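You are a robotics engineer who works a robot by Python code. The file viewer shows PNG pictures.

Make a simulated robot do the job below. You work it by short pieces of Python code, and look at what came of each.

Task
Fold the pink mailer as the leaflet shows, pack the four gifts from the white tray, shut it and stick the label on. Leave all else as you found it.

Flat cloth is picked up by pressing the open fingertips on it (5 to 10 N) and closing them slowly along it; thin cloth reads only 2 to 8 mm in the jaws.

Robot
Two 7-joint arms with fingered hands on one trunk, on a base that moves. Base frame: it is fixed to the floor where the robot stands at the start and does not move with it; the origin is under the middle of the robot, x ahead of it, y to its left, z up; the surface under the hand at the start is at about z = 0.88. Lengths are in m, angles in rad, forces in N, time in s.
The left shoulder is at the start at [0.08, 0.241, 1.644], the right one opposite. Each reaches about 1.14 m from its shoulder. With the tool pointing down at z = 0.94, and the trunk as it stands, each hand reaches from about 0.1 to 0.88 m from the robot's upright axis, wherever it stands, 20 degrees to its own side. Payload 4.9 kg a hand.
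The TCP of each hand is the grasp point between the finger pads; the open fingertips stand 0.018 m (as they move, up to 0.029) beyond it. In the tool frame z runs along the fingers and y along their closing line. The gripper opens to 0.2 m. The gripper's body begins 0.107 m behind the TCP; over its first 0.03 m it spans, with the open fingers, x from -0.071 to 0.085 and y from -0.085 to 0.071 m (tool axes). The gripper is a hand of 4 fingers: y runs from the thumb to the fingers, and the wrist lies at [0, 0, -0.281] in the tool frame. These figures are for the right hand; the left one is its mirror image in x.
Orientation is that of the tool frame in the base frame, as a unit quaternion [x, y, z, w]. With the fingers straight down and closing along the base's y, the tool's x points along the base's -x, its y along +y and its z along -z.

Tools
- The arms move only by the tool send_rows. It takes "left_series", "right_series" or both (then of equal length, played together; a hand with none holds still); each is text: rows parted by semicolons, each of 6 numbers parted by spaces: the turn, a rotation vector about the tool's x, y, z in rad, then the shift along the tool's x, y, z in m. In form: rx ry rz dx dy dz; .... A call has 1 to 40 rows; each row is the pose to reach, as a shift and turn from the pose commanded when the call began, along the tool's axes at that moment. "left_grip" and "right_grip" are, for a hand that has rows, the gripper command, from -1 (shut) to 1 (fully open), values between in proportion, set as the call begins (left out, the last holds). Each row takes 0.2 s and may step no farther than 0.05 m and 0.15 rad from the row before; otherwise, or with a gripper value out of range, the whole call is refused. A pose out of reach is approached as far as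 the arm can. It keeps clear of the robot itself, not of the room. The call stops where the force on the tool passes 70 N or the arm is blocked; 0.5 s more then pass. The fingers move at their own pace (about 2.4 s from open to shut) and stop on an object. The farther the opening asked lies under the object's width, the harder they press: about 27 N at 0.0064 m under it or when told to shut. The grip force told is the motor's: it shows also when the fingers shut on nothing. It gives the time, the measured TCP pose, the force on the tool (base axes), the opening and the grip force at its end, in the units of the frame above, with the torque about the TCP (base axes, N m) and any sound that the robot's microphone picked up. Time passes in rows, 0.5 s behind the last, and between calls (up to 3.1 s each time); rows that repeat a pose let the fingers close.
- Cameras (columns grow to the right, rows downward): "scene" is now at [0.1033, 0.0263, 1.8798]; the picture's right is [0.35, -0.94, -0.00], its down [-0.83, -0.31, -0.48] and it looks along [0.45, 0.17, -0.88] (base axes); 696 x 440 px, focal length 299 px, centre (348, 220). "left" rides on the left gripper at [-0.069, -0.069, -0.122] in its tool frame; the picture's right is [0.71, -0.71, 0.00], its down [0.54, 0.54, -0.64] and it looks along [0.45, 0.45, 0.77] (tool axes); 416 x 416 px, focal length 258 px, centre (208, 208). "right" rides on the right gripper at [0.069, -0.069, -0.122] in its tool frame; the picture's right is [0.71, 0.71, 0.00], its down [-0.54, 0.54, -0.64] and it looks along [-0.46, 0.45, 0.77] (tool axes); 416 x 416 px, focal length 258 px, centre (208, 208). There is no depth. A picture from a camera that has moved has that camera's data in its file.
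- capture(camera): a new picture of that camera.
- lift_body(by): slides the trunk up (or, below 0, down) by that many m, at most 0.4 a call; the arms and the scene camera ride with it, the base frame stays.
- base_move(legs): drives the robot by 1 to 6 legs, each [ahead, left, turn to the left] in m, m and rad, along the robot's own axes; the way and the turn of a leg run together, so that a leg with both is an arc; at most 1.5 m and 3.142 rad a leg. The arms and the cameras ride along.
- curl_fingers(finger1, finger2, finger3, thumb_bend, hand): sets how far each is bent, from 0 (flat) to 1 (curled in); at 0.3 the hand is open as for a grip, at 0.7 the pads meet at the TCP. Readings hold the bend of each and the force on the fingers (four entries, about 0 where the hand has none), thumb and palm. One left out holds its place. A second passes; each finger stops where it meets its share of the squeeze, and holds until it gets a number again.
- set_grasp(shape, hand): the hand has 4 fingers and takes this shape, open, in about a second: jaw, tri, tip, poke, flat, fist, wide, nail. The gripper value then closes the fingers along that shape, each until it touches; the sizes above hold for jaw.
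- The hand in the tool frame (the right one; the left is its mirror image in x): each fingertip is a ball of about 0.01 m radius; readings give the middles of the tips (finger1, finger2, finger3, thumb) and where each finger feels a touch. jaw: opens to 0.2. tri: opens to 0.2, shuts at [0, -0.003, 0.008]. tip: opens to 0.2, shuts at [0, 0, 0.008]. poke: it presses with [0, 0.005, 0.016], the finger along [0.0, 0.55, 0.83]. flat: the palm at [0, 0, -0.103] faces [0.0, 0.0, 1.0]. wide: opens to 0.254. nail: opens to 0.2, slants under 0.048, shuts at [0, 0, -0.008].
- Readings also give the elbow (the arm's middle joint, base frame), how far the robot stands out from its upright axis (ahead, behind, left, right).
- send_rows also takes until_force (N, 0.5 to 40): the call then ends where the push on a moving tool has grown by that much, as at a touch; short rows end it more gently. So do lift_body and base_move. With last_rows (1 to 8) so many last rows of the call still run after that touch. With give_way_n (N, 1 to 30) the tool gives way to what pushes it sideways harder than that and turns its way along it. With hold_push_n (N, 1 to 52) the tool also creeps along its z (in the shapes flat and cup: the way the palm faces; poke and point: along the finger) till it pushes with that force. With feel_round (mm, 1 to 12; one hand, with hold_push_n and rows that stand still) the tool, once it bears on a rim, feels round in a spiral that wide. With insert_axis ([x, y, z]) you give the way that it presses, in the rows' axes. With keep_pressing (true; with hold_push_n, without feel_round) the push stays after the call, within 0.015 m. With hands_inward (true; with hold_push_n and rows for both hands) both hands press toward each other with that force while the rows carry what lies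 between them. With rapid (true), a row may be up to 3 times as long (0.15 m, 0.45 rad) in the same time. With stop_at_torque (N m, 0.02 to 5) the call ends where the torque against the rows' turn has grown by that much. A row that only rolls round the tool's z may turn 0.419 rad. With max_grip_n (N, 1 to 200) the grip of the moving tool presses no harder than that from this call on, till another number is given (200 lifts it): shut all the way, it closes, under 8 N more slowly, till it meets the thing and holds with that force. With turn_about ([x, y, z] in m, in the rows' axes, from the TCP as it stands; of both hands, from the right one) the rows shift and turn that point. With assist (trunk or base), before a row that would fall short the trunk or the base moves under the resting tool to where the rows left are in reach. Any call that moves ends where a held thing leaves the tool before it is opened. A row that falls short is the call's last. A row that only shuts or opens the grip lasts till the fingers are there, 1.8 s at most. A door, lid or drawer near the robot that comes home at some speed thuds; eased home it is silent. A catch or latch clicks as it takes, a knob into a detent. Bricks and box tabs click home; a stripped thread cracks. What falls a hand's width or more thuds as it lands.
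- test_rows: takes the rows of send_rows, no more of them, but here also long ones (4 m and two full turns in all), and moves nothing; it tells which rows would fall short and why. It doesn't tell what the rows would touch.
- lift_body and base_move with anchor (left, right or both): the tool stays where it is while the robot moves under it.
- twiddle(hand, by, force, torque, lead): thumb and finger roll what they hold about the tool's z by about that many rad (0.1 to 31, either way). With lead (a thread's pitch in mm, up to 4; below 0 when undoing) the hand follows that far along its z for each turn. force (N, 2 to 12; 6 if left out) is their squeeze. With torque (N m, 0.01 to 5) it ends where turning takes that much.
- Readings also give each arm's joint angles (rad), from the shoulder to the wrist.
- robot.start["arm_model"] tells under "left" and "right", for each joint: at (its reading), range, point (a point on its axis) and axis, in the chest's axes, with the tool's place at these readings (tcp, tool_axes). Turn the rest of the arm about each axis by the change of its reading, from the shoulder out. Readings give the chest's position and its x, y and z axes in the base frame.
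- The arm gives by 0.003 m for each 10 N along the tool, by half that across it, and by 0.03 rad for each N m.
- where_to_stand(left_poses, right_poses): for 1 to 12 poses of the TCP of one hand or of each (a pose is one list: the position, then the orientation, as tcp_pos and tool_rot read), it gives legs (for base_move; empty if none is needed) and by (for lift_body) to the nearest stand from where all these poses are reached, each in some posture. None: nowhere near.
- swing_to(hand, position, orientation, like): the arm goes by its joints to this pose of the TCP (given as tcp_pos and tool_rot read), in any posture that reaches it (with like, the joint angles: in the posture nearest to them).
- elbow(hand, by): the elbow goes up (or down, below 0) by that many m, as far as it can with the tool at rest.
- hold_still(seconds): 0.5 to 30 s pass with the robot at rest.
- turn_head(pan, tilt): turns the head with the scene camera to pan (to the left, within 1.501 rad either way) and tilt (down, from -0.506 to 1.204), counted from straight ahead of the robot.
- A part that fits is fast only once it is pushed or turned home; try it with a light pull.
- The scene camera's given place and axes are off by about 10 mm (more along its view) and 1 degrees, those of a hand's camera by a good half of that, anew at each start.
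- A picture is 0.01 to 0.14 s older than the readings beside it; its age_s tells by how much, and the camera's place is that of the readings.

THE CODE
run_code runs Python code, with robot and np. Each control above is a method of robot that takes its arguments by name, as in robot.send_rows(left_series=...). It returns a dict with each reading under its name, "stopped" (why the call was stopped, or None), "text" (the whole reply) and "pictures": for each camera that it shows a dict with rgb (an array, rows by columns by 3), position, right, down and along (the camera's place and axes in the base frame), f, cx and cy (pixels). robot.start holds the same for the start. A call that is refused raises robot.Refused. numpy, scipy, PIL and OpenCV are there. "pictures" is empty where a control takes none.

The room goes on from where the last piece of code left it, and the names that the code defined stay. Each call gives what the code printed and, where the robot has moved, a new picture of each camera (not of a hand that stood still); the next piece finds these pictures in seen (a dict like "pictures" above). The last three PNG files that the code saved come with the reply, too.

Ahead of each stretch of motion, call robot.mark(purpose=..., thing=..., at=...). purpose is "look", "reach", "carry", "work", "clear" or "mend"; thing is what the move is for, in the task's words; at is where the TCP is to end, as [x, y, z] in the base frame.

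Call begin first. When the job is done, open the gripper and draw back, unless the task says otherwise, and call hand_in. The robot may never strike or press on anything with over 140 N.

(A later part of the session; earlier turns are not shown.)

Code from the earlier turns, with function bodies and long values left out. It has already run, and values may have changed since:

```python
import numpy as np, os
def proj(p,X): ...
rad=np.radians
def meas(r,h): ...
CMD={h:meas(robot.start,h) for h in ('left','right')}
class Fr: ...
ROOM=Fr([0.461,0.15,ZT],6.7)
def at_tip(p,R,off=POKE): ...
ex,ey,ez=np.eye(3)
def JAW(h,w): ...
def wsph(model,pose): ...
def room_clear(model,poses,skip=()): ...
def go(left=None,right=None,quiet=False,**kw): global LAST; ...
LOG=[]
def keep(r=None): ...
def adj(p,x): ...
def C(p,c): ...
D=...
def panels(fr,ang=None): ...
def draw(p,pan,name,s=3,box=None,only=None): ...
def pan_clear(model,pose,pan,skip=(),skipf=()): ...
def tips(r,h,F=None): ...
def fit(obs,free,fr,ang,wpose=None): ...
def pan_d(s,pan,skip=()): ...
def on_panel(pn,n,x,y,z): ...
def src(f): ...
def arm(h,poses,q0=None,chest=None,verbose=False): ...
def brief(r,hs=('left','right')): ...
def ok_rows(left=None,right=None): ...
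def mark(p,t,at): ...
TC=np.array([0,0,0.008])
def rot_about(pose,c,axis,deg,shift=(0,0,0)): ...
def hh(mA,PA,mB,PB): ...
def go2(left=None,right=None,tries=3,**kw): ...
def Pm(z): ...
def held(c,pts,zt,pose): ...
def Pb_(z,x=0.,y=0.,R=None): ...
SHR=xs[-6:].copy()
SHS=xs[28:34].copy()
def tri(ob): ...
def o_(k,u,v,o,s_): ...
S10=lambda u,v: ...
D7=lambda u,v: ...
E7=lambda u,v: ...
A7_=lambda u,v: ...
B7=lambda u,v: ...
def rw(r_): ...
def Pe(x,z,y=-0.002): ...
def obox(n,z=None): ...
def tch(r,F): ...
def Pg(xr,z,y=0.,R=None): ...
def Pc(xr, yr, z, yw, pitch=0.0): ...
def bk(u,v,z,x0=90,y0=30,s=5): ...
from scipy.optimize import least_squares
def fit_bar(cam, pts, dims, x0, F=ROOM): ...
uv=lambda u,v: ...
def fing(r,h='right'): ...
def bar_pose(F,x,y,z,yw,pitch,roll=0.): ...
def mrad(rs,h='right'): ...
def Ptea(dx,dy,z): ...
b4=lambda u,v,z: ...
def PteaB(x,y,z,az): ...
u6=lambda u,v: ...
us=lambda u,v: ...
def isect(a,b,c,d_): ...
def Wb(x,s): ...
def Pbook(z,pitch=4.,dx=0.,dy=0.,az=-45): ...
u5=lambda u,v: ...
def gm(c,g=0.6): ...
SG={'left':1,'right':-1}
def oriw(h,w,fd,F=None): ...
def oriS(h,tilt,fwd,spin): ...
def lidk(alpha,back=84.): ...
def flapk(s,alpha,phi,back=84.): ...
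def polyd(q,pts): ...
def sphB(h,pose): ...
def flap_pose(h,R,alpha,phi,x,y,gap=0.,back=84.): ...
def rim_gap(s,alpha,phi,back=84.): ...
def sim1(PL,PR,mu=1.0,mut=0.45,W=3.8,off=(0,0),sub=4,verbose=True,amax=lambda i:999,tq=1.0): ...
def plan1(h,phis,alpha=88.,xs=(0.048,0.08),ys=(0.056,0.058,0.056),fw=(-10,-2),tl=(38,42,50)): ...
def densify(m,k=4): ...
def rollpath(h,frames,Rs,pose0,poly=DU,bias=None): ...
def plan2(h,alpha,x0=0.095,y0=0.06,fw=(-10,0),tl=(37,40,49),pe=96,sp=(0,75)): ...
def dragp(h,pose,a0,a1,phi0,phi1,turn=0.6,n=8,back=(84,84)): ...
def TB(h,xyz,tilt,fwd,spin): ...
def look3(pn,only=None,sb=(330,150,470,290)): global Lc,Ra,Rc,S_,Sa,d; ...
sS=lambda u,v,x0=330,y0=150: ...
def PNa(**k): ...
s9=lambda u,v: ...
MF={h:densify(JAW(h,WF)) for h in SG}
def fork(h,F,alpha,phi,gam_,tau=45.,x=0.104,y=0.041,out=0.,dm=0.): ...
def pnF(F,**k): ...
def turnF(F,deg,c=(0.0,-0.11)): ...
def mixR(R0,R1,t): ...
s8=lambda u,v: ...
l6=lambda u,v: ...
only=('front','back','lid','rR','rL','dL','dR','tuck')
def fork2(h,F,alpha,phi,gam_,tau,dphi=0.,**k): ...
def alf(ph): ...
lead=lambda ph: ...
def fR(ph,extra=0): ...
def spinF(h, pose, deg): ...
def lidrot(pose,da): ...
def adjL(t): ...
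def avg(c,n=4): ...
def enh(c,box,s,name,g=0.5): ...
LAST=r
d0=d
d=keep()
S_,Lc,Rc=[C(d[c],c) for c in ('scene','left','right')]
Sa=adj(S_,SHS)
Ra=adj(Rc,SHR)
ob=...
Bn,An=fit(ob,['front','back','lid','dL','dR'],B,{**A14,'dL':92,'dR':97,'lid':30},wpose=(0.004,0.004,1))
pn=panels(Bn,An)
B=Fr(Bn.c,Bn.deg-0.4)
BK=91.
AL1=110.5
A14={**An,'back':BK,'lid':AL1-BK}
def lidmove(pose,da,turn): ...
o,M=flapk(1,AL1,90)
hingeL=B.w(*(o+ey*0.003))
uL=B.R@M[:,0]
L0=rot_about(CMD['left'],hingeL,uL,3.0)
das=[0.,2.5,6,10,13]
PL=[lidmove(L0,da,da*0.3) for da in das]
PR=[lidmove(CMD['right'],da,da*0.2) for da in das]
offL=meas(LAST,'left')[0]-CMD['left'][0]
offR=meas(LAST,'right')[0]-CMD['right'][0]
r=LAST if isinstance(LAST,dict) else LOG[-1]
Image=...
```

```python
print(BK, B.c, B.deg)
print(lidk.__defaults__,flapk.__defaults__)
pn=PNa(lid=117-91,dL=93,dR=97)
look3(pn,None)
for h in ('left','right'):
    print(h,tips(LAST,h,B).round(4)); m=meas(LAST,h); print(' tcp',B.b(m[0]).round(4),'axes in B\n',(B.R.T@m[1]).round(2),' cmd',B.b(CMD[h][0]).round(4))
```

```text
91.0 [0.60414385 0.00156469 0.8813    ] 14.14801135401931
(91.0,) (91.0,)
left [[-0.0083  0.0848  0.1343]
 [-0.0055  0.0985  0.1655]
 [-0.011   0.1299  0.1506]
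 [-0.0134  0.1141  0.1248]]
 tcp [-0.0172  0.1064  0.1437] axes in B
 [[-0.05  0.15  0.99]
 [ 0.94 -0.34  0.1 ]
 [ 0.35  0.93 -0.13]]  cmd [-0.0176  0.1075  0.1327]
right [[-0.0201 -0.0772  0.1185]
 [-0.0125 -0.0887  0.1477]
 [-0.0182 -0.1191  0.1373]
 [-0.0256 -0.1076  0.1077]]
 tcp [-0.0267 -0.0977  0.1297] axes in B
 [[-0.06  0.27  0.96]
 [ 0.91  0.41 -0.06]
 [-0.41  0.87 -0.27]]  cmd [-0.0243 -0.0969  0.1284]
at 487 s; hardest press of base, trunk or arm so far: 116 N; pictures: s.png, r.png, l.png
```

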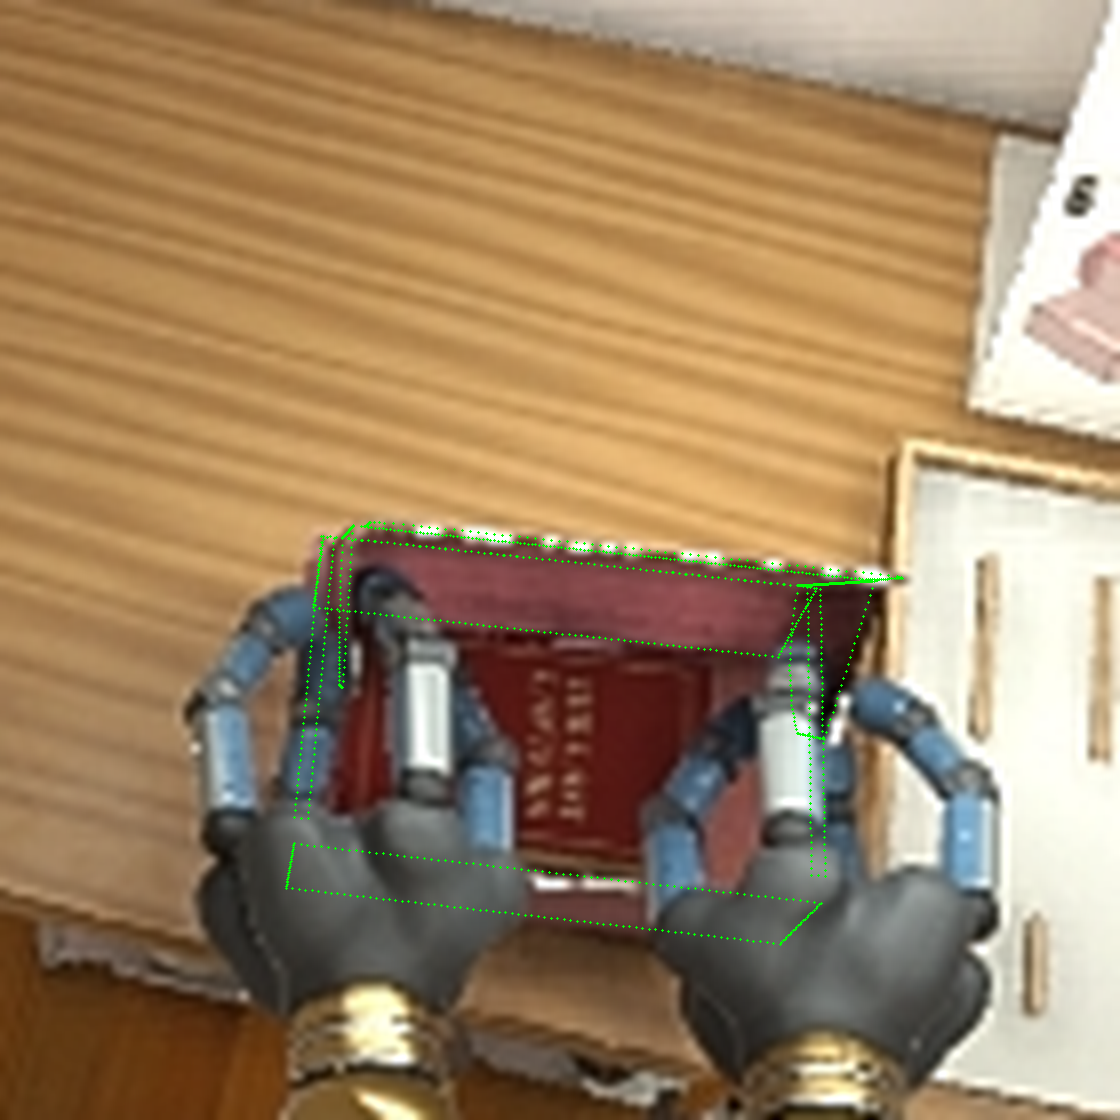

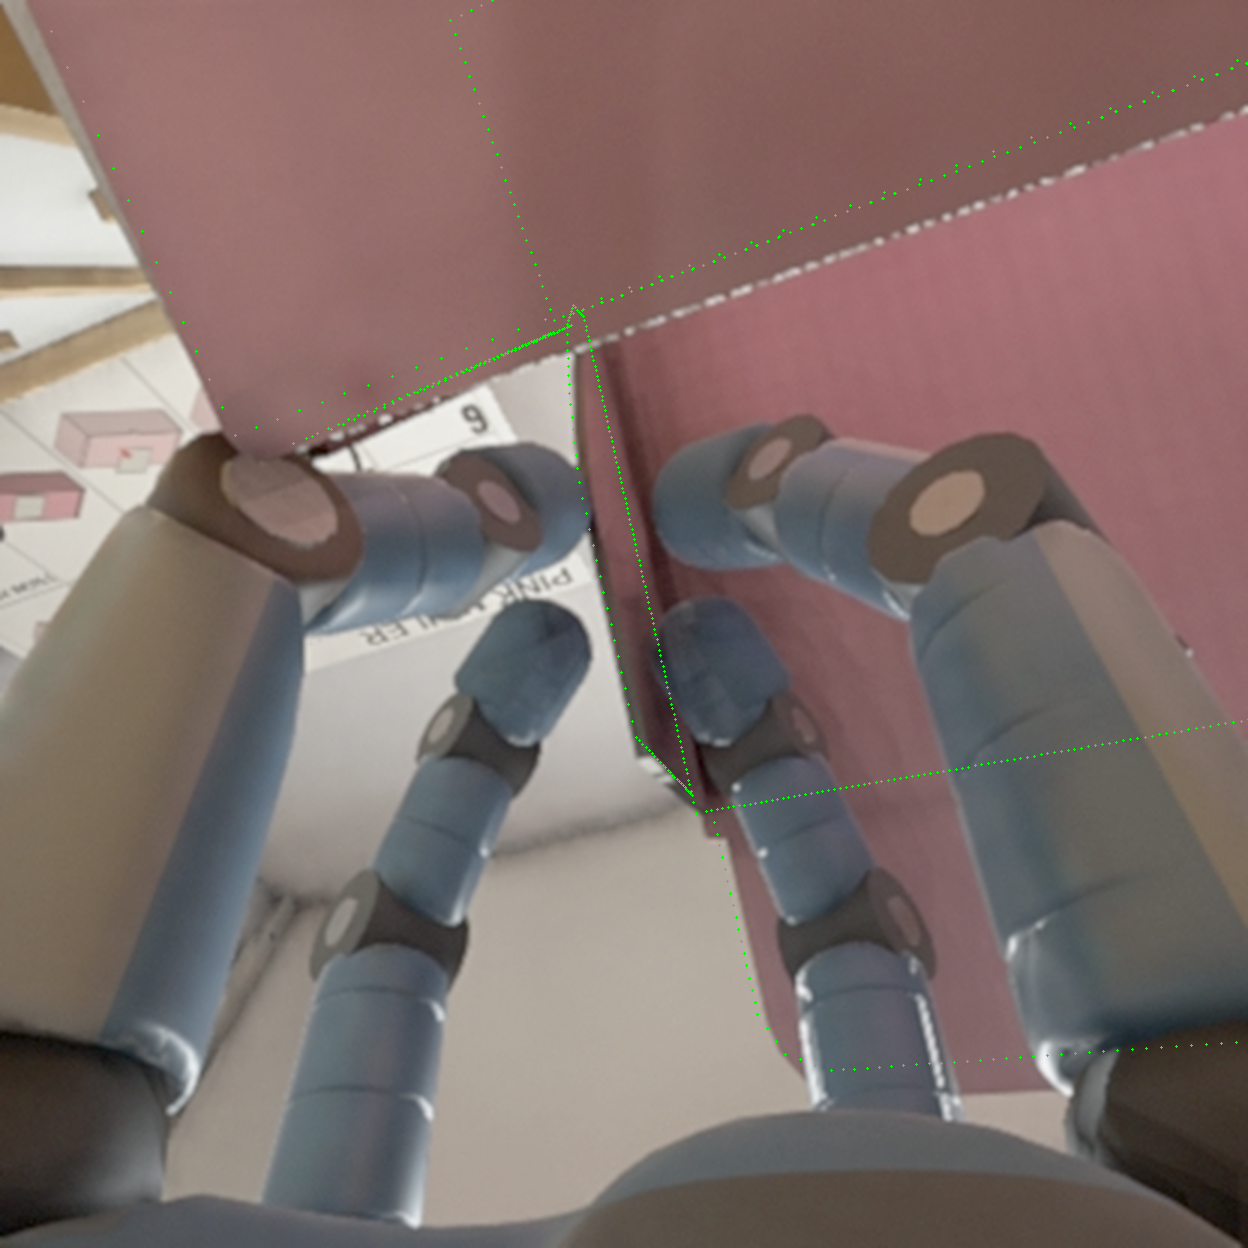

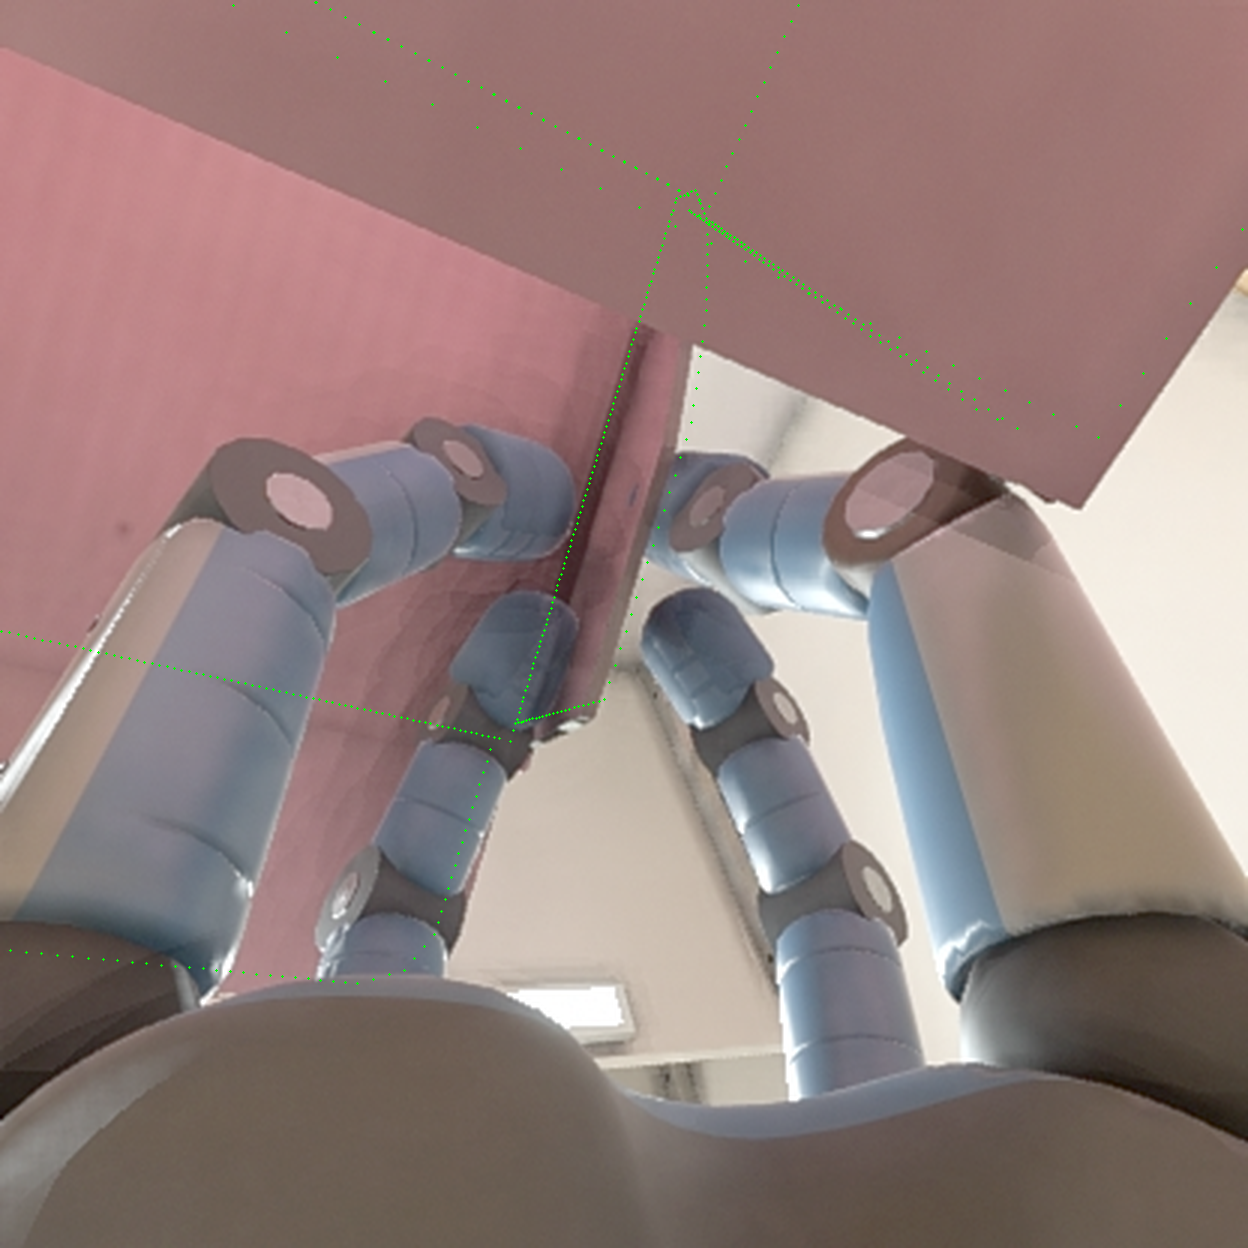

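```python
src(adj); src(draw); print(s8(0,0),s8(1120,1120)); print(SHR,SHS,TC)
crop_=lambda p,box,s,name: Image.fromarray(p['rgb']).crop(box).resize(((box[2]-box[0])*s,(box[3]-box[1])*s),Image.LANCZOS).save(name)
Sv=avg('scene',6) if False else None
from PIL import ImageEnhance
def big(p,box,s,name,g=0.7):
    a=(255*(p['rgb']/255.)**g).astype(np.uint8); Image.fromarray(a).crop(box).resize(((box[2]-box[0])*s,(box[3]-box[1])*s),Image.BICUBIC).save(name)
big(Ra,(170,100,310,390),5,'a.png'); big(Lc,(130,90,270,350),5,'b.png'); big(Sa,(360,205,450,275),14,'c.png')
```

```text
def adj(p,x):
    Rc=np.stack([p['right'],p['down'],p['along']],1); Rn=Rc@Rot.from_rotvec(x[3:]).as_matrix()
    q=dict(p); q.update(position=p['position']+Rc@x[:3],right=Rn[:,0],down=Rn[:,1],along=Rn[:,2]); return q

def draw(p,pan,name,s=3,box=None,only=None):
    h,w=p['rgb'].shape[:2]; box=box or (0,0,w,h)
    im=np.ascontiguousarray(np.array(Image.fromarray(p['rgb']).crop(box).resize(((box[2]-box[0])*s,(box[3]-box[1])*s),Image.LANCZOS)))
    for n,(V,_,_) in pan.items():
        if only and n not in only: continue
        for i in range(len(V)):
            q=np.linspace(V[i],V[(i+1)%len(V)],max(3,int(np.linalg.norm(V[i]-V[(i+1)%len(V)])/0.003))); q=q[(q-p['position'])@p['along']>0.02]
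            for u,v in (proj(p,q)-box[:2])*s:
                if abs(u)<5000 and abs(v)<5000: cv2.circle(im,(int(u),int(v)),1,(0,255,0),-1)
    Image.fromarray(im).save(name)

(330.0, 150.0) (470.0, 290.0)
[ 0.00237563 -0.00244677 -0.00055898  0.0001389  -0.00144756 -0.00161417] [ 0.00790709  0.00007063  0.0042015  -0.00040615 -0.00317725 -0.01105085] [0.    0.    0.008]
at 487 s; hardest press of base, trunk or arm so far: 116 N; pictures: a.png, b.png, c.png
```

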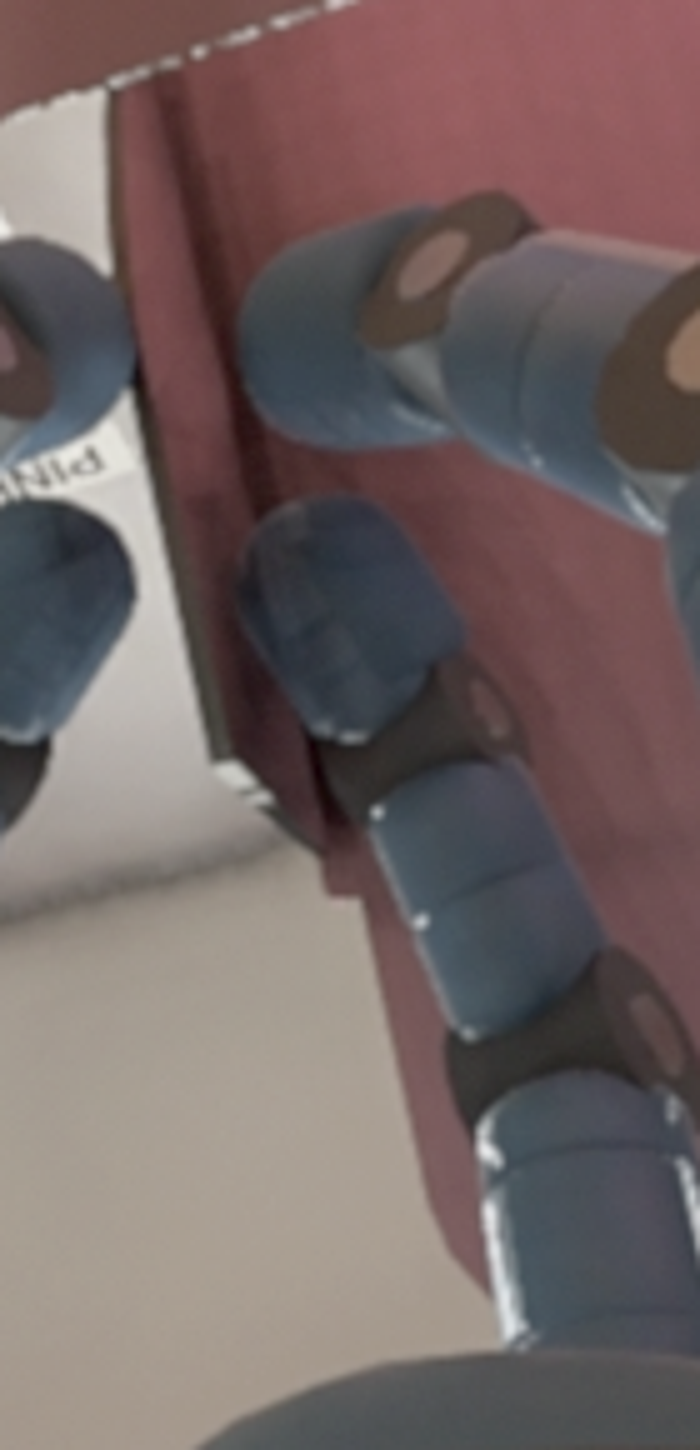

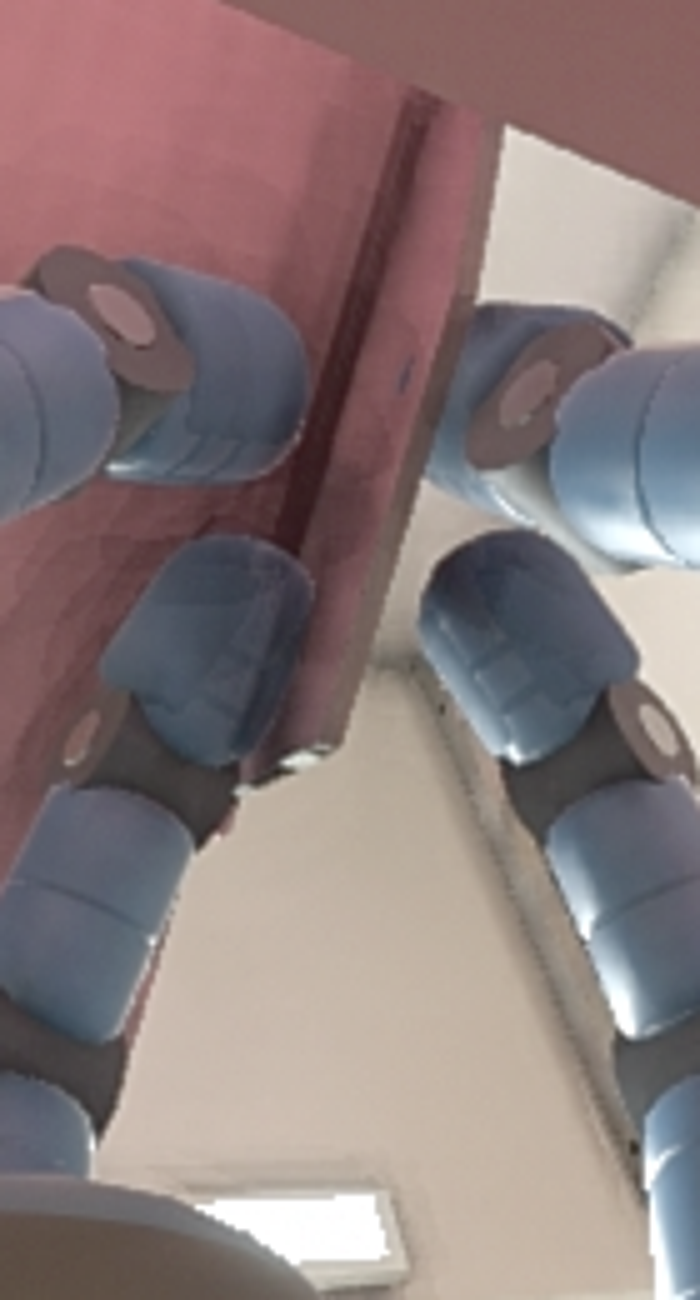

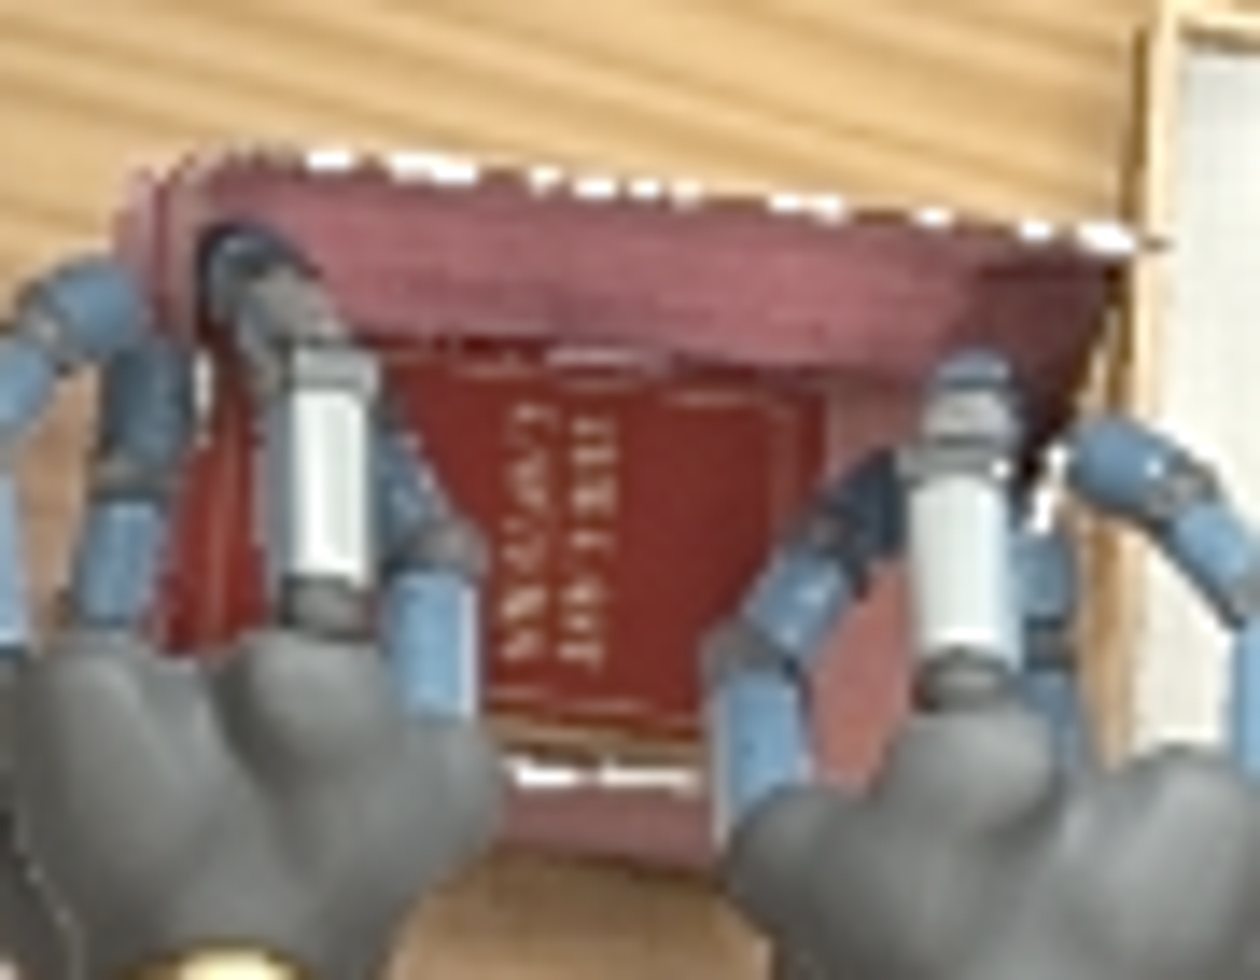

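```python
D0=dict(D)
obs=[(Ra,214.4,253,'dR',(0.120,-0.068)),(Ra,235.4,279,'lid',(0.149,-0.1075)),(Ra,242,279.4,'tuck',(0,-0.103)),(Ra,255.6,341,'tuck',(0.056,-0.103)),(Ra,260.4,351,'tuck',(0.067,-0.098)),(Ra,87.3,154,'front',(-0.077,-0.1165)),
(Lc,197,239.4,'dL',(0.120,0.068)),(Lc,178,248.4,'dL',(0.144,0)),(Lc,176.4,256,'lid',(0.149,0.1075)),(Lc,360.7,169.3,'front',(-0.077,0.1165)),
(Sa,377.1,215.7,'tuck',(0.072,0.087)),(Sa,441,222.3,'tuck',(0.072,-0.087)),(Sa,374.5,233.6,'dL',(0.120,0.068)),(Sa,434.6,242.1,'dR',(0.120,-0.068))]
def fitD(obs,free,F0,ang,dfree,w=(0.004,0.004,1.)):
    def build(x):
        A=dict(ang); A.update(zip(free,x[3:3+len(free)])); D.update(D0); D.update({k:D0[k]+v for k,v in zip(dfree,x[3+len(free):])})
        F=Fr(F0.w(x[0],x[1],0),F0.deg+x[2]); return F,A
    def res(x):
        F,A=build(x); pn=panels(F,A); out=[]
        for p,u,v,n,xy in obs:
            xy=list(xy)
            if n=='front': xy[0]=-D['hf']
            X=on_panel(pn,n,xy[0],xy[1],0); dist=np.linalg.norm(X-p['position']); out+=list((proj(p,X)-[u,v])*dist/p['f']/(0.003 if p['cx']>300 else 0.002))
        return np.r_[out,x[:3]/np.array(w),(x[3:3+len(free)]-x0[3:3+len(free)])/8,x[3+len(free):]/0.005]
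    x0=np.r_[0,0,0,[ang[k] for k in free],np.zeros(len(dfree))]
    s=least_squares(res,x0,x_scale=np.r_[0.002,0.002,0.5,np.ones(len(free))*2,np.ones(len(dfree))*0.002]); F,A=build(s.x); Dn=dict(D); D.update(D0)
    print('shift',s.x[:3].round(4),{k:round(A[k],1) for k in free},{k:round(Dn[k],4) for k in dfree},'\nres',s.fun[:2*len(obs)].round(1)); return F,A,Dn
F1,A1,Dn=fitD(obs,['lid','dL','dR','tuck','front'],B,{**A14,'lid':26,'dL':95,'dR':97},['hb','hf'])
F2,A2,Dn2=fitD(obs,['lid','dL','dR','tuck','front'],B,{**A14,'lid':26,'dL':95,'dR':97},['hb','hf'],w=(0.001,0.002,0.5))
```

```text
shift [-0.0006  0.0025  0.3946] {'lid': np.float64(26.6), 'dL': np.float64(97.2), 'dR': np.float64(94.2), 'tuck': np.float64(-1.1), 'front': np.float64(84.1)} {'hb': np.float64(0.0817), 'hf': np.float64(0.0818)} 
res [-0.8 -0.4  0.4 -1.6 -0.2 -2.1  0.6  0.6  2.7  2.2  0.3  0.5 -0.6 -0.  -1.9 -0.2 -2.  -1.   0.5 -0.7  4.  -0.3 -2.6 -1.3 -0.9  2.9 -1.1  0.3]
shift [-0.0001  0.0023  0.2651] {'lid': np.float64(26.8), 'dL': np.float64(97.0), 'dR': np.float64(94.3), 'tuck': np.float64(-1.4), 'front': np.float64(83.7)} {'hb': np.float64(0.082), 'hf': np.float64(0.0819)} 
res [-0.8 -0.4  0.3 -1.5 -0.3 -2.   0.5  0.7  2.6  2.2  0.2  0.6 -0.6 -0.2 -2.  -0.4 -2.1 -1.1  0.4 -0.7  4.1 -0.4 -2.5 -1.3 -0.9  2.7 -1.1  0.3]
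at 487 s; hardest press of base, trunk or arm so far: 116 N; pictures: none, as the robot has not moved
```

```python
D.update(hb=0.081,hf=0.080,ho=0.081,b=0.119,bw=0.118); D0=dict(D)
B=Fr(B.w(0,0.0023,0),B.deg+0.27); A14.update(lid=26.7,dL=97,dR=94.3,tuck=0,front=84)
pn=PNa()
print(sorted(set(MF['left'][1])))
def clr(h,ps,pn,model=None,th=0.006):
    m=model or MF[h]; s=wsph(m,ps); out={}
    for n in pn:
        if n.startswith('slot') or n[0] in 'eb' and n!='back': continue
        d_=pan_d(s,{n:pn[n]},()); 
        for nm in set(m[1]):
            v=d_[np.array(m[1])==nm].min()
            if v<th: out[(n,nm)]=round(float(v),4)
    return out
for h in ('left','right'): print(h,clr(h,meas(LAST,h),pn))
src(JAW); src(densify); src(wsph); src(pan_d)
```

```text
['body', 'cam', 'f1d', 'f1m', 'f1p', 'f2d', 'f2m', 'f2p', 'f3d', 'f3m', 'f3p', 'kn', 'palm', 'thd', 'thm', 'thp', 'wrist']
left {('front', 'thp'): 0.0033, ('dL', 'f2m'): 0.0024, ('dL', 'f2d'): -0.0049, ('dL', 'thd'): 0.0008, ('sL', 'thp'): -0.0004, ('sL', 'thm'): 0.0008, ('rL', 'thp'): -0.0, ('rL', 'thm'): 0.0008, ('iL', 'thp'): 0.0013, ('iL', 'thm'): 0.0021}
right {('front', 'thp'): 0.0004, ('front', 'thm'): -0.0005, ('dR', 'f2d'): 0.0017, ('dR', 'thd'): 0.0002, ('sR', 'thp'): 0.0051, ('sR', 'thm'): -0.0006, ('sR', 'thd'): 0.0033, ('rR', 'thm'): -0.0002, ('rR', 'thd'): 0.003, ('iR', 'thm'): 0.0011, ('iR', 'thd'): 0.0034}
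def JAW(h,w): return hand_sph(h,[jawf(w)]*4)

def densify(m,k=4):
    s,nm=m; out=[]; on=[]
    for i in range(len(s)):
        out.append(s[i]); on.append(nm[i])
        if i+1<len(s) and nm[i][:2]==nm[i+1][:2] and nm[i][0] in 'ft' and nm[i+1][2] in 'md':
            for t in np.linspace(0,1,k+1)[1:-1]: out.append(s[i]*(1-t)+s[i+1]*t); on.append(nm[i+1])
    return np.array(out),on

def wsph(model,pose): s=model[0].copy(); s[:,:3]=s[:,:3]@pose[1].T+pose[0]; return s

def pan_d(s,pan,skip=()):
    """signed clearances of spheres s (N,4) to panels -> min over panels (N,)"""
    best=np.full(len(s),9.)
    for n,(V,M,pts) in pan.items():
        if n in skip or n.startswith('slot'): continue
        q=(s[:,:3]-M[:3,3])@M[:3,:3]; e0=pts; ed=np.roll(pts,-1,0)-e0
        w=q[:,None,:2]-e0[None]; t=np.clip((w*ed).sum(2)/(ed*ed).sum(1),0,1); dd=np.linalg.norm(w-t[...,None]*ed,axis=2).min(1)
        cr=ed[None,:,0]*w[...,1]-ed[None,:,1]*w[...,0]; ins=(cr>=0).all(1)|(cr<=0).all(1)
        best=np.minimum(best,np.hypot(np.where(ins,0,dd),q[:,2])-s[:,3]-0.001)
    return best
at 487 s; hardest press of base, trunk or arm so far: 116 N; pictures: none, as the robot has not moved
```

```python
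HB=lambda: np.array([D['a']+D['hb']*np.cos(rad(BK)),0,D['hb']*np.sin(rad(BK))])
print(lidk(117.7)[0],HB())
mL=meas(LAST,'left'); mR=meas(LAST,'right')
def leftmove(dth,psi,pitch,p0=mL):
    c=p0[0]+p0[1]@TC
    ps=rot_about(p0,c,p0[1][:,1],psi); ps=rot_about(ps,c,B.R[:,1],pitch)
    return lidrot(ps,dth)
for dth in (6,9,12):
  for psi in (-15,-25,-35,15,25):
    for pitch in (0,8,16):
        ps=leftmove(dth,psi,pitch); pn=PNa(lid=26.7+dth); c=clr('left',ps,pn,th=0.003)
        bad={k:v for k,v in c.items() if k not in (('dL','f2d'),('dL','thd'))}
        print(dth,psi,pitch,'wristY',(B.R.T@-ps[1][:,2]).round(2),'f2',c.get(('dL','f2d')),'th',c.get(('dL','thd')),min(bad.items(),key=lambda kv:kv[1]) if bad else 'ok',room_clear(MF['left'],[ps]))
```

```text
[0.07408636 0.         0.08098766] [0.07408636 0.         0.08098766]
6 -15 0 wristY [-0.98  0.15  0.11] f2 -0.0049 th 0.0008 (('dL', 'f2m'), -0.0015) {}
6 -15 8 wristY [-0.96  0.15  0.25] f2 -0.0046 th 0.0011 (('dL', 'f2m'), -0.0022) {}
6 -15 16 wristY [-0.91  0.15  0.38] f2 -0.0044 th 0.0013 (('dL', 'f2m'), -0.0018) {}
6 -25 0 wristY [-0.94  0.31  0.17] f2 -0.0054 th 0.0008 (('dL', 'f2m'), -0.0039) {}
6 -25 8 wristY [-0.9   0.31  0.3 ] f2 -0.0052 th 0.0011 (('dL', 'f2m'), -0.0052) {}
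6 -25 16 wristY [-0.85  0.31  0.42] f2 -0.0045 th 0.0013 (('dL', 'f2m'), -0.0053) {}
6 -35 0 wristY [-0.86  0.46  0.22] f2 -0.0077 th 0.0008 (('dL', 'f2m'), -0.0063) {}
6 -35 8 wristY [-0.82  0.46  0.33] f2 -0.0077 th 0.0011 (('dL', 'f2m'), -0.008) {}
6 -35 16 wristY [-0.77  0.46  0.45] f2 -0.007 th 0.0013 (('dL', 'f2m'), -0.0085) {}
6 15 0 wristY [-0.94 -0.33 -0.07] f2 -0.0049 th 0.0008 (('front', 'thp'), -0.0125) {'table': (0.018, 'cam', 0)}
6 15 8 wristY [-0.94 -0.33  0.07] f2 -0.0046 th 0.0011 (('front', 'thp'), -0.0097) {'table': (0.035, 'cam', 0)}
6 15 16 wristY [-0.92 -0.33  0.2 ] f2 -0.0044 th 0.0013 (('front', 'thp'), -0.0013) {}
6 25 0 wristY [-0.87 -0.48 -0.12] f2 -0.0049 th 0.0008 (('front', 'thp'), -0.0118) {'table': (0.012, 'cam', 0)}
6 25 8 wristY [-0.88 -0.48 -0.  ] f2 -0.0046 th 0.0011 (('front', 'thp'), -0.01) {'table': (0.025, 'cam', 0)}
6 25 16 wristY [-0.87 -0.48  0.12] f2 -0.0044 th 0.0013 (('front', 'thp'), -0.006) {'table': (0.039, 'cam', 0)}
9 -15 0 wristY [-0.99  0.15  0.06] f2 -0.0049 th 0.0008 (('sL', 'thm'), -0.0046) {}
9 -15 8 wristY [-0.97  0.15  0.2 ] f2 -0.0046 th 0.0011 (('dL', 'f2m'), -0.0022) {}
9 -15 16 wristY [-0.93  0.15  0.33] f2 -0.0044 th 0.0013 (('dL', 'f2m'), -0.0018) {}
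9 -25 0 wristY [-0.94  0.31  0.12] f2 -0.0054 th 0.0008 (('dL', 'f2m'), -0.0039) {}
9 -25 8 wristY [-0.92  0.31  0.25] f2 -0.0052 th 0.0011 (('dL', 'f2m'), -0.0052) {}
9 -25 16 wristY [-0.88  0.31  0.37] f2 -0.0045 th 0.0013 (('dL', 'f2m'), -0.0053) {}
9 -35 0 wristY [-0.87  0.46  0.17] f2 -0.0077 th 0.0008 (('dL', 'f2m'), -0.0063) {}
9 -35 8 wristY [-0.84  0.46  0.29] f2 -0.0077 th 0.0011 (('dL', 'f2m'), -0.008) {}
9 -35 16 wristY [-0.79  0.46  0.4 ] f2 -0.007 th 0.0013 (('dL', 'f2m'), -0.0085) {}
9 15 0 wristY [-0.94 -0.33 -0.11] f2 -0.0049 th 0.0008 (('front', 'thp'), -0.0122) {'table': (0.008, 'cam', 0)}
9 15 8 wristY [-0.94 -0.33  0.02] f2 -0.0046 th 0.0011 (('front', 'thp'), -0.0114) {'table': (0.024, 'cam', 0)}
9 15 16 wristY [-0.93 -0.33  0.15] f2 -0.0044 th 0.0013 (('front', 'thp'), -0.0089) {}
9 25 0 wristY [-0.86 -0.48 -0.17] f2 -0.0049 th 0.0008 (('front', 'thp'), -0.0118) {'table': (0.003, 'cam', 0)}
9 25 8 wristY [-0.87 -0.48 -0.05] f2 -0.0046 th 0.0011 (('front', 'thp'), -0.0095) {'table': (0.015, 'cam', 0)}
9 25 16 wristY [-0.87 -0.48  0.08] f2 -0.0044 th 0.0013 (('front', 'thp'), -0.0142) {'table': (0.029, 'cam', 0)}
12 -15 0 wristY [-0.99  0.15  0.01] f2 -0.0049 th 0.0008 (('sL', 'thm'), -0.0084) {}
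12 -15 8 wristY [-0.98  0.15  0.15] f2 -0.0046 th 0.0011 (('sL', 'thm'), -0.0063) {}
12 -15 16 wristY [-0.95  0.15  0.28] f2 -0.0044 th 0.0013 (('sL', 'thm'), -0.0029) {}
12 -25 0 wristY [-0.95  0.31  0.07] f2 -0.0054 th 0.0008 (('sL', 'thm'), -0.0053) {}
12 -25 8 wristY [-0.93  0.31  0.2 ] f2 -0.0052 th 0.0011 (('dL', 'f2m'), -0.0052) {}
12 -25 16 wristY [-0.89  0.31  0.33] f2 -0.0045 th 0.0013 (('dL', 'f2m'), -0.0053) {}
12 -35 0 wristY [-0.88  0.46  0.12] f2 -0.0077 th 0.0008 (('dL', 'f2m'), -0.0063) {}
12 -35 8 wristY [-0.85  0.46  0.25] f2 -0.0077 th 0.0011 (('dL', 'f2m'), -0.008) {}
12 -35 16 wristY [-0.81  0.46  0.36] f2 -0.007 th 0.0013 (('dL', 'f2m'), -0.0085) {}
12 15 0 wristY [-0.93 -0.33 -0.16] f2 -0.0049 th 0.0008 (('rL', 'thm'), -0.0128) {'table': (-0.002, 'cam', 0)}
12 15 8 wristY [-0.94 -0.33 -0.03] f2 -0.0046 th 0.0011 (('front', 'thp'), -0.0117) {'table': (0.013, 'cam', 0)}
12 15 16 wristY [-0.94 -0.33  0.1 ] f2 -0.0044 th 0.0013 (('front', 'thm'), -0.0138) {'table': (0.032, 'cam', 0)}
12 25 0 wristY [-0.85 -0.48 -0.21] f2 -0.0049 th 0.0008 (('front', 'thp'), -0.0114) {'table': (-0.006, 'cam', 0)}
12 25 8 wristY [-0.87 -0.48 -0.09] f2 -0.0046 th 0.0011 (('rL', 'thm'), -0.0096) {'table': (0.005, 'cam', 0)}
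12 25 16 wristY [-0.88 -0.48  0.03] f2 -0.0044 th 0.0013 (('front', 'thp'), -0.014) {'table': (0.019, 'cam', 0)}
at 487 s; hardest press of base, trunk or arm so far: 116 N; pictures: none, as the robot has not moved
```

```python
def sh(ps,*v): return (ps[0]+B.R@np.array(v),ps[1])
ts=np.linspace(0,1,9)[1:]
psis=-25*np.clip(ts/0.75,0,1); dths=9*np.clip((ts-0.2)/0.8,0,1)**1.3
PL=[sh(leftmove(d_,p_,2*t),0,0.0025*min(1,2*t),0.0005) for t,p_,d_ in zip(ts,psis,dths)]
thR=mR[0]+mR[1]@np.array([0,-0.0229,0.008])
def rightmove(t,d_):
    ps=rot_about(mR,thR,B.R[:,1],9*t); ps=lidrot(ps,d_*0.35); return sh(ps,0,-0.006*d_/9,0)
PR=[rightmove(t,d_) for t,d_ in zip(ts,dths)]
for k in range(8):
    pn=PNa(lid=26.7+dths[k],dR=94.3-2*dths[k]/9)
    print(k,round(dths[k],1),clr('left',PL[k],pn,th=0.003),'|',clr('right',PR[k],pn,th=0.003))
print(arm('left',PL),arm('right',PR),room_clear(MF['left'],PL),room_clear(MF['right'],PR),hh(MF['left'],PL,MF['right'],PR),ok_rows(PL,PR))
```

```text
0 0.0 {('dL', 'f2m'): 0.0009, ('dL', 'f2d'): -0.0055, ('dL', 'thd'): 0.0014, ('sL', 'thp'): 0.0026, ('rL', 'thp'): 0.0029} | {('front', 'thp'): 0.0016, ('front', 'thm'): 0.0006, ('dR', 'f2d'): 0.0018, ('dR', 'thd'): 0.0002, ('sR', 'thm'): 0.0005, ('rR', 'thm'): 0.0007, ('iR', 'thm'): 0.0019}
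1 0.2 {('dL', 'f2m'): -0.0008, ('dL', 'f2d'): -0.0061, ('dL', 'thd'): 0.002} | {('front', 'thp'): 0.0027, ('front', 'thm'): 0.0016, ('dR', 'f2d'): 0.0017, ('dR', 'thd'): 0.0001, ('sR', 'thm'): 0.0012, ('rR', 'thm'): 0.0014, ('iR', 'thm'): 0.0026}
2 1.2 {('dL', 'f2m'): -0.0024, ('dL', 'f2d'): -0.0067, ('dL', 'thd'): 0.0027} | {('front', 'thm'): 0.0019, ('dR', 'f2d'): 0.0013, ('dR', 'thd'): -0.0002, ('sR', 'thm'): 0.0013, ('rR', 'thm'): 0.0014, ('iR', 'thm'): 0.0029}
3 2.5 {('dL', 'f2m'): -0.0039, ('dL', 'f2d'): -0.0074} | {('front', 'thm'): 0.0021, ('dR', 'f2d'): 0.0008, ('dR', 'thd'): -0.0005, ('sR', 'thm'): 0.0012, ('sR', 'thd'): 0.003, ('rR', 'thm'): 0.0013, ('rR', 'thd'): 0.0029, ('iR', 'thm'): 0.0028}
4 4.0 {('dL', 'f2m'): -0.0049, ('dL', 'f2d'): -0.0073} | {('front', 'thm'): 0.0022, ('dR', 'f2d'): 0.0002, ('dR', 'thd'): -0.0007, ('sR', 'thm'): 0.001, ('sR', 'thd'): 0.0023, ('rR', 'thm'): 0.001, ('rR', 'thd'): 0.0023, ('iR', 'thm'): 0.0026}
5 5.5 {('dL', 'f2m'): -0.0059, ('dL', 'f2d'): -0.0078, ('dL', 'f1d'): 0.0027} | {('front', 'thm'): 0.0022, ('dR', 'f2d'): -0.0005, ('dR', 'thd'): -0.0007, ('sR', 'thm'): 0.0006, ('sR', 'thd'): 0.0016, ('rR', 'thm'): 0.0006, ('rR', 'thd'): 0.0016, ('iR', 'thm'): 0.0024}
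6 7.2 {('dL', 'f2m'): -0.006, ('dL', 'f2d'): -0.0078, ('dL', 'f1d'): 0.0027} | {('front', 'thm'): 0.0023, ('dR', 'f2d'): -0.0012, ('dR', 'thd'): -0.0006, ('sR', 'thm'): -0.0, ('sR', 'thd'): 0.0009, ('rR', 'thm'): -0.0, ('rR', 'thd'): 0.0009, ('iR', 'thm'): 0.0023, ('iR', 'thd'): 0.0029}
7 9.0 {('dL', 'f2m'): -0.006, ('dL', 'f2d'): -0.0078, ('dL', 'f1d'): 0.0027, ('sL', 'thm'): 0.0014, ('sL', 'thd'): 0.0021, ('rL', 'thm'): 0.0014, ('rL', 'thd'): 0.0021} | {('front', 'thm'): 0.0023, ('dR', 'f2d'): -0.0021, ('dR', 'thd'): -0.0002, ('sR', 'thm'): -0.0006, ('sR', 'thd'): 0.0002, ('rR', 'thm'): -0.0006, ('rR', 'thd'): 0.0002, ('iR', 'thm'): 0.0023, ('iR', 'thd'): 0.0028}
{'margin': (0.77, 5, 7), 'err': np.float64(0.0), 'wall': np.float64(0.036), 'furn': np.float64(0.201), 'q': array([-0.61, -0.34,  0.04,  1.41, -2.09, -0.59,  1.96])} {'margin': (0.83, 2, 1), 'err': np.float64(0.0), 'wall': np.float64(0.393), 'furn': np.float64(0.209), 'q': array([ 0.04, -0.31, -0.22,  1.53, -0.42, -0.04, -0.1 ])} {} {} (0.054, 'body', 'body', 0) True
at 487 s; hardest press of base, trunk or arm so far: 116 N; pictures: scene
```

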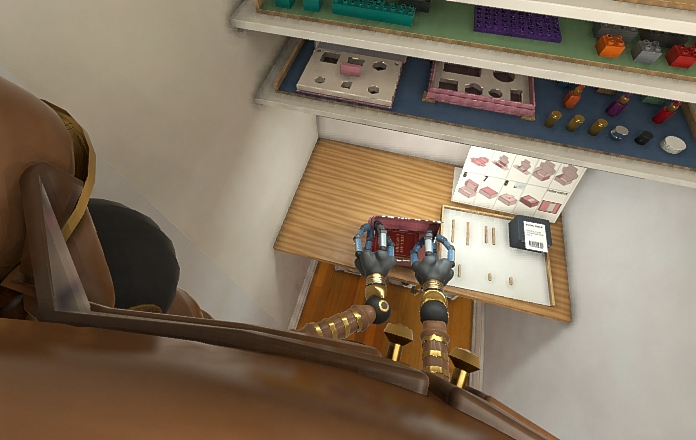

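```python
PL=[sh(leftmove(d_,p_*23/25,3*t),0,0.002*min(1,2*t),0.0005) for t,p_,d_ in zip(ts,psis,dths)]
PR=[sh(rightmove(t,d_),0,0.001*d_/9,0.0005) for t,d_ in zip(ts,dths)]
a_=arm('left',PL); assert a_['wall']>0.03 and a_['margin'][0]>0.2
mark('work','lid of the pink mailer',PL[-1][0])
r=go(PL[:5],PR[:5],quiet=True); brief(r)
okk=(not r['stopped']) and r['left_elbow'][1]<0.32 and r['left_finger forces'][1]>1.5 and np.linalg.norm(r['left_force'])<12
print(okk)
if okk:
    r=go(PL[5:],PR[5:],quiet=True); brief(r)
LOG.append(r)
for h in ('left','right'): print(h,tips(LAST,h,B).round(4),LAST[h+'_touch'])
look3(PNa(lid=34,dR=92),None)
```

```text
t 488.7 stopped None
  left [0.553, 0.1052, 1.0219] F [0.4, 1.0, 3.6] ff [0.6, 5.2, 0.0, 0.0, 6.2, 0.0] w 0.0256 q [-0.461, -0.351, -0.093, 1.489, -1.887, -0.606, 1.726] elb [-0.0237, 0.286, 1.2886]
  right [0.6014, -0.1037, 1.0097] F [-0.5, -0.9, 0.0] ff [0.0, 0.0, 0.6, 0.0, 0.3, 0.1] w 0.0277 q [0.101, -0.33, -0.26, 1.531, -0.445, 0.014, -0.094] elb [-0.0238, -0.2217, 1.2883]
True
t 489.8 stopped None
  left [0.5485, 0.1039, 1.0146] F [0.8, 0.7, 2.8] ff [0.1, 2.6, 0.0, 0.1, 3.0, 0.0] w 0.0285 q [-0.559, -0.354, -0.017, 1.438, -2.035, -0.609, 1.89] elb [-0.0187, 0.3005, 1.2888]
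  right [0.6029, -0.105, 1.0047] F [-0.1, -0.2, 0.1] ff [0.1, 0.0, 0.0, 0.0, 0.1, 0.1] w 0.0278 q [0.044, -0.323, -0.223, 1.543, -0.435, -0.037, -0.087] elb [-0.0223, -0.2284, 1.2862]
left [[-0.0285  0.0886  0.1253]
 [-0.0188  0.0971  0.1554]
 [-0.0136  0.1289  0.1385]
 [-0.0226  0.1158  0.1116]] [None, [0.0062, 0.0411, -0.0114], None, [-0.0063, -0.0209, 0.0148]]
Traceback (most recent call last):
  File "code410", line 11, in <module>
    for h in ('left','right'): print(h,tips(LAST,h,B).round(4),LAST[h+'_touch'])
                                                               ~~~~^^^^^^^^^^^^
KeyError: 'right_touch'
at 490 s; hardest press of base, trunk or arm so far: 116 N; pictures: scene, right, left
```

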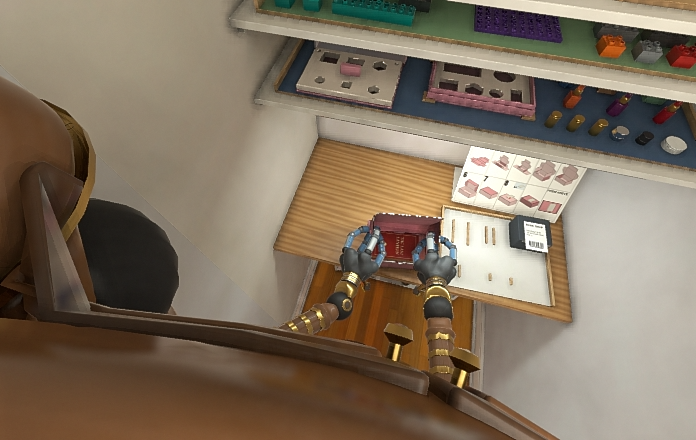

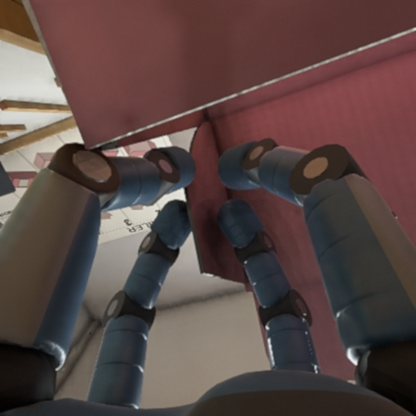

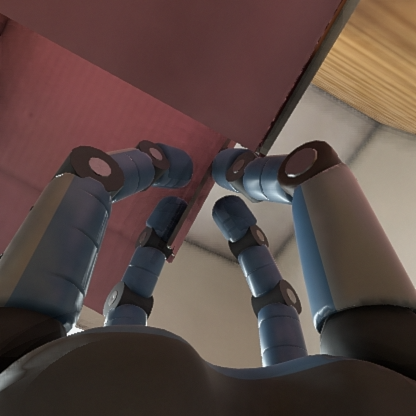

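```python
print(tips(LAST,'right',B).round(4)); look3(PNa(lid=28,dR=86,dL=92),None)
```

```text
[[-0.0222 -0.0847  0.1116]
 [-0.0117 -0.0962  0.1399]
 [-0.0186 -0.1274  0.1301]
 [-0.0288 -0.1152  0.101 ]]
at 490 s; hardest press of base, trunk or arm so far: 116 N; pictures: s.png, r.png, l.png
```

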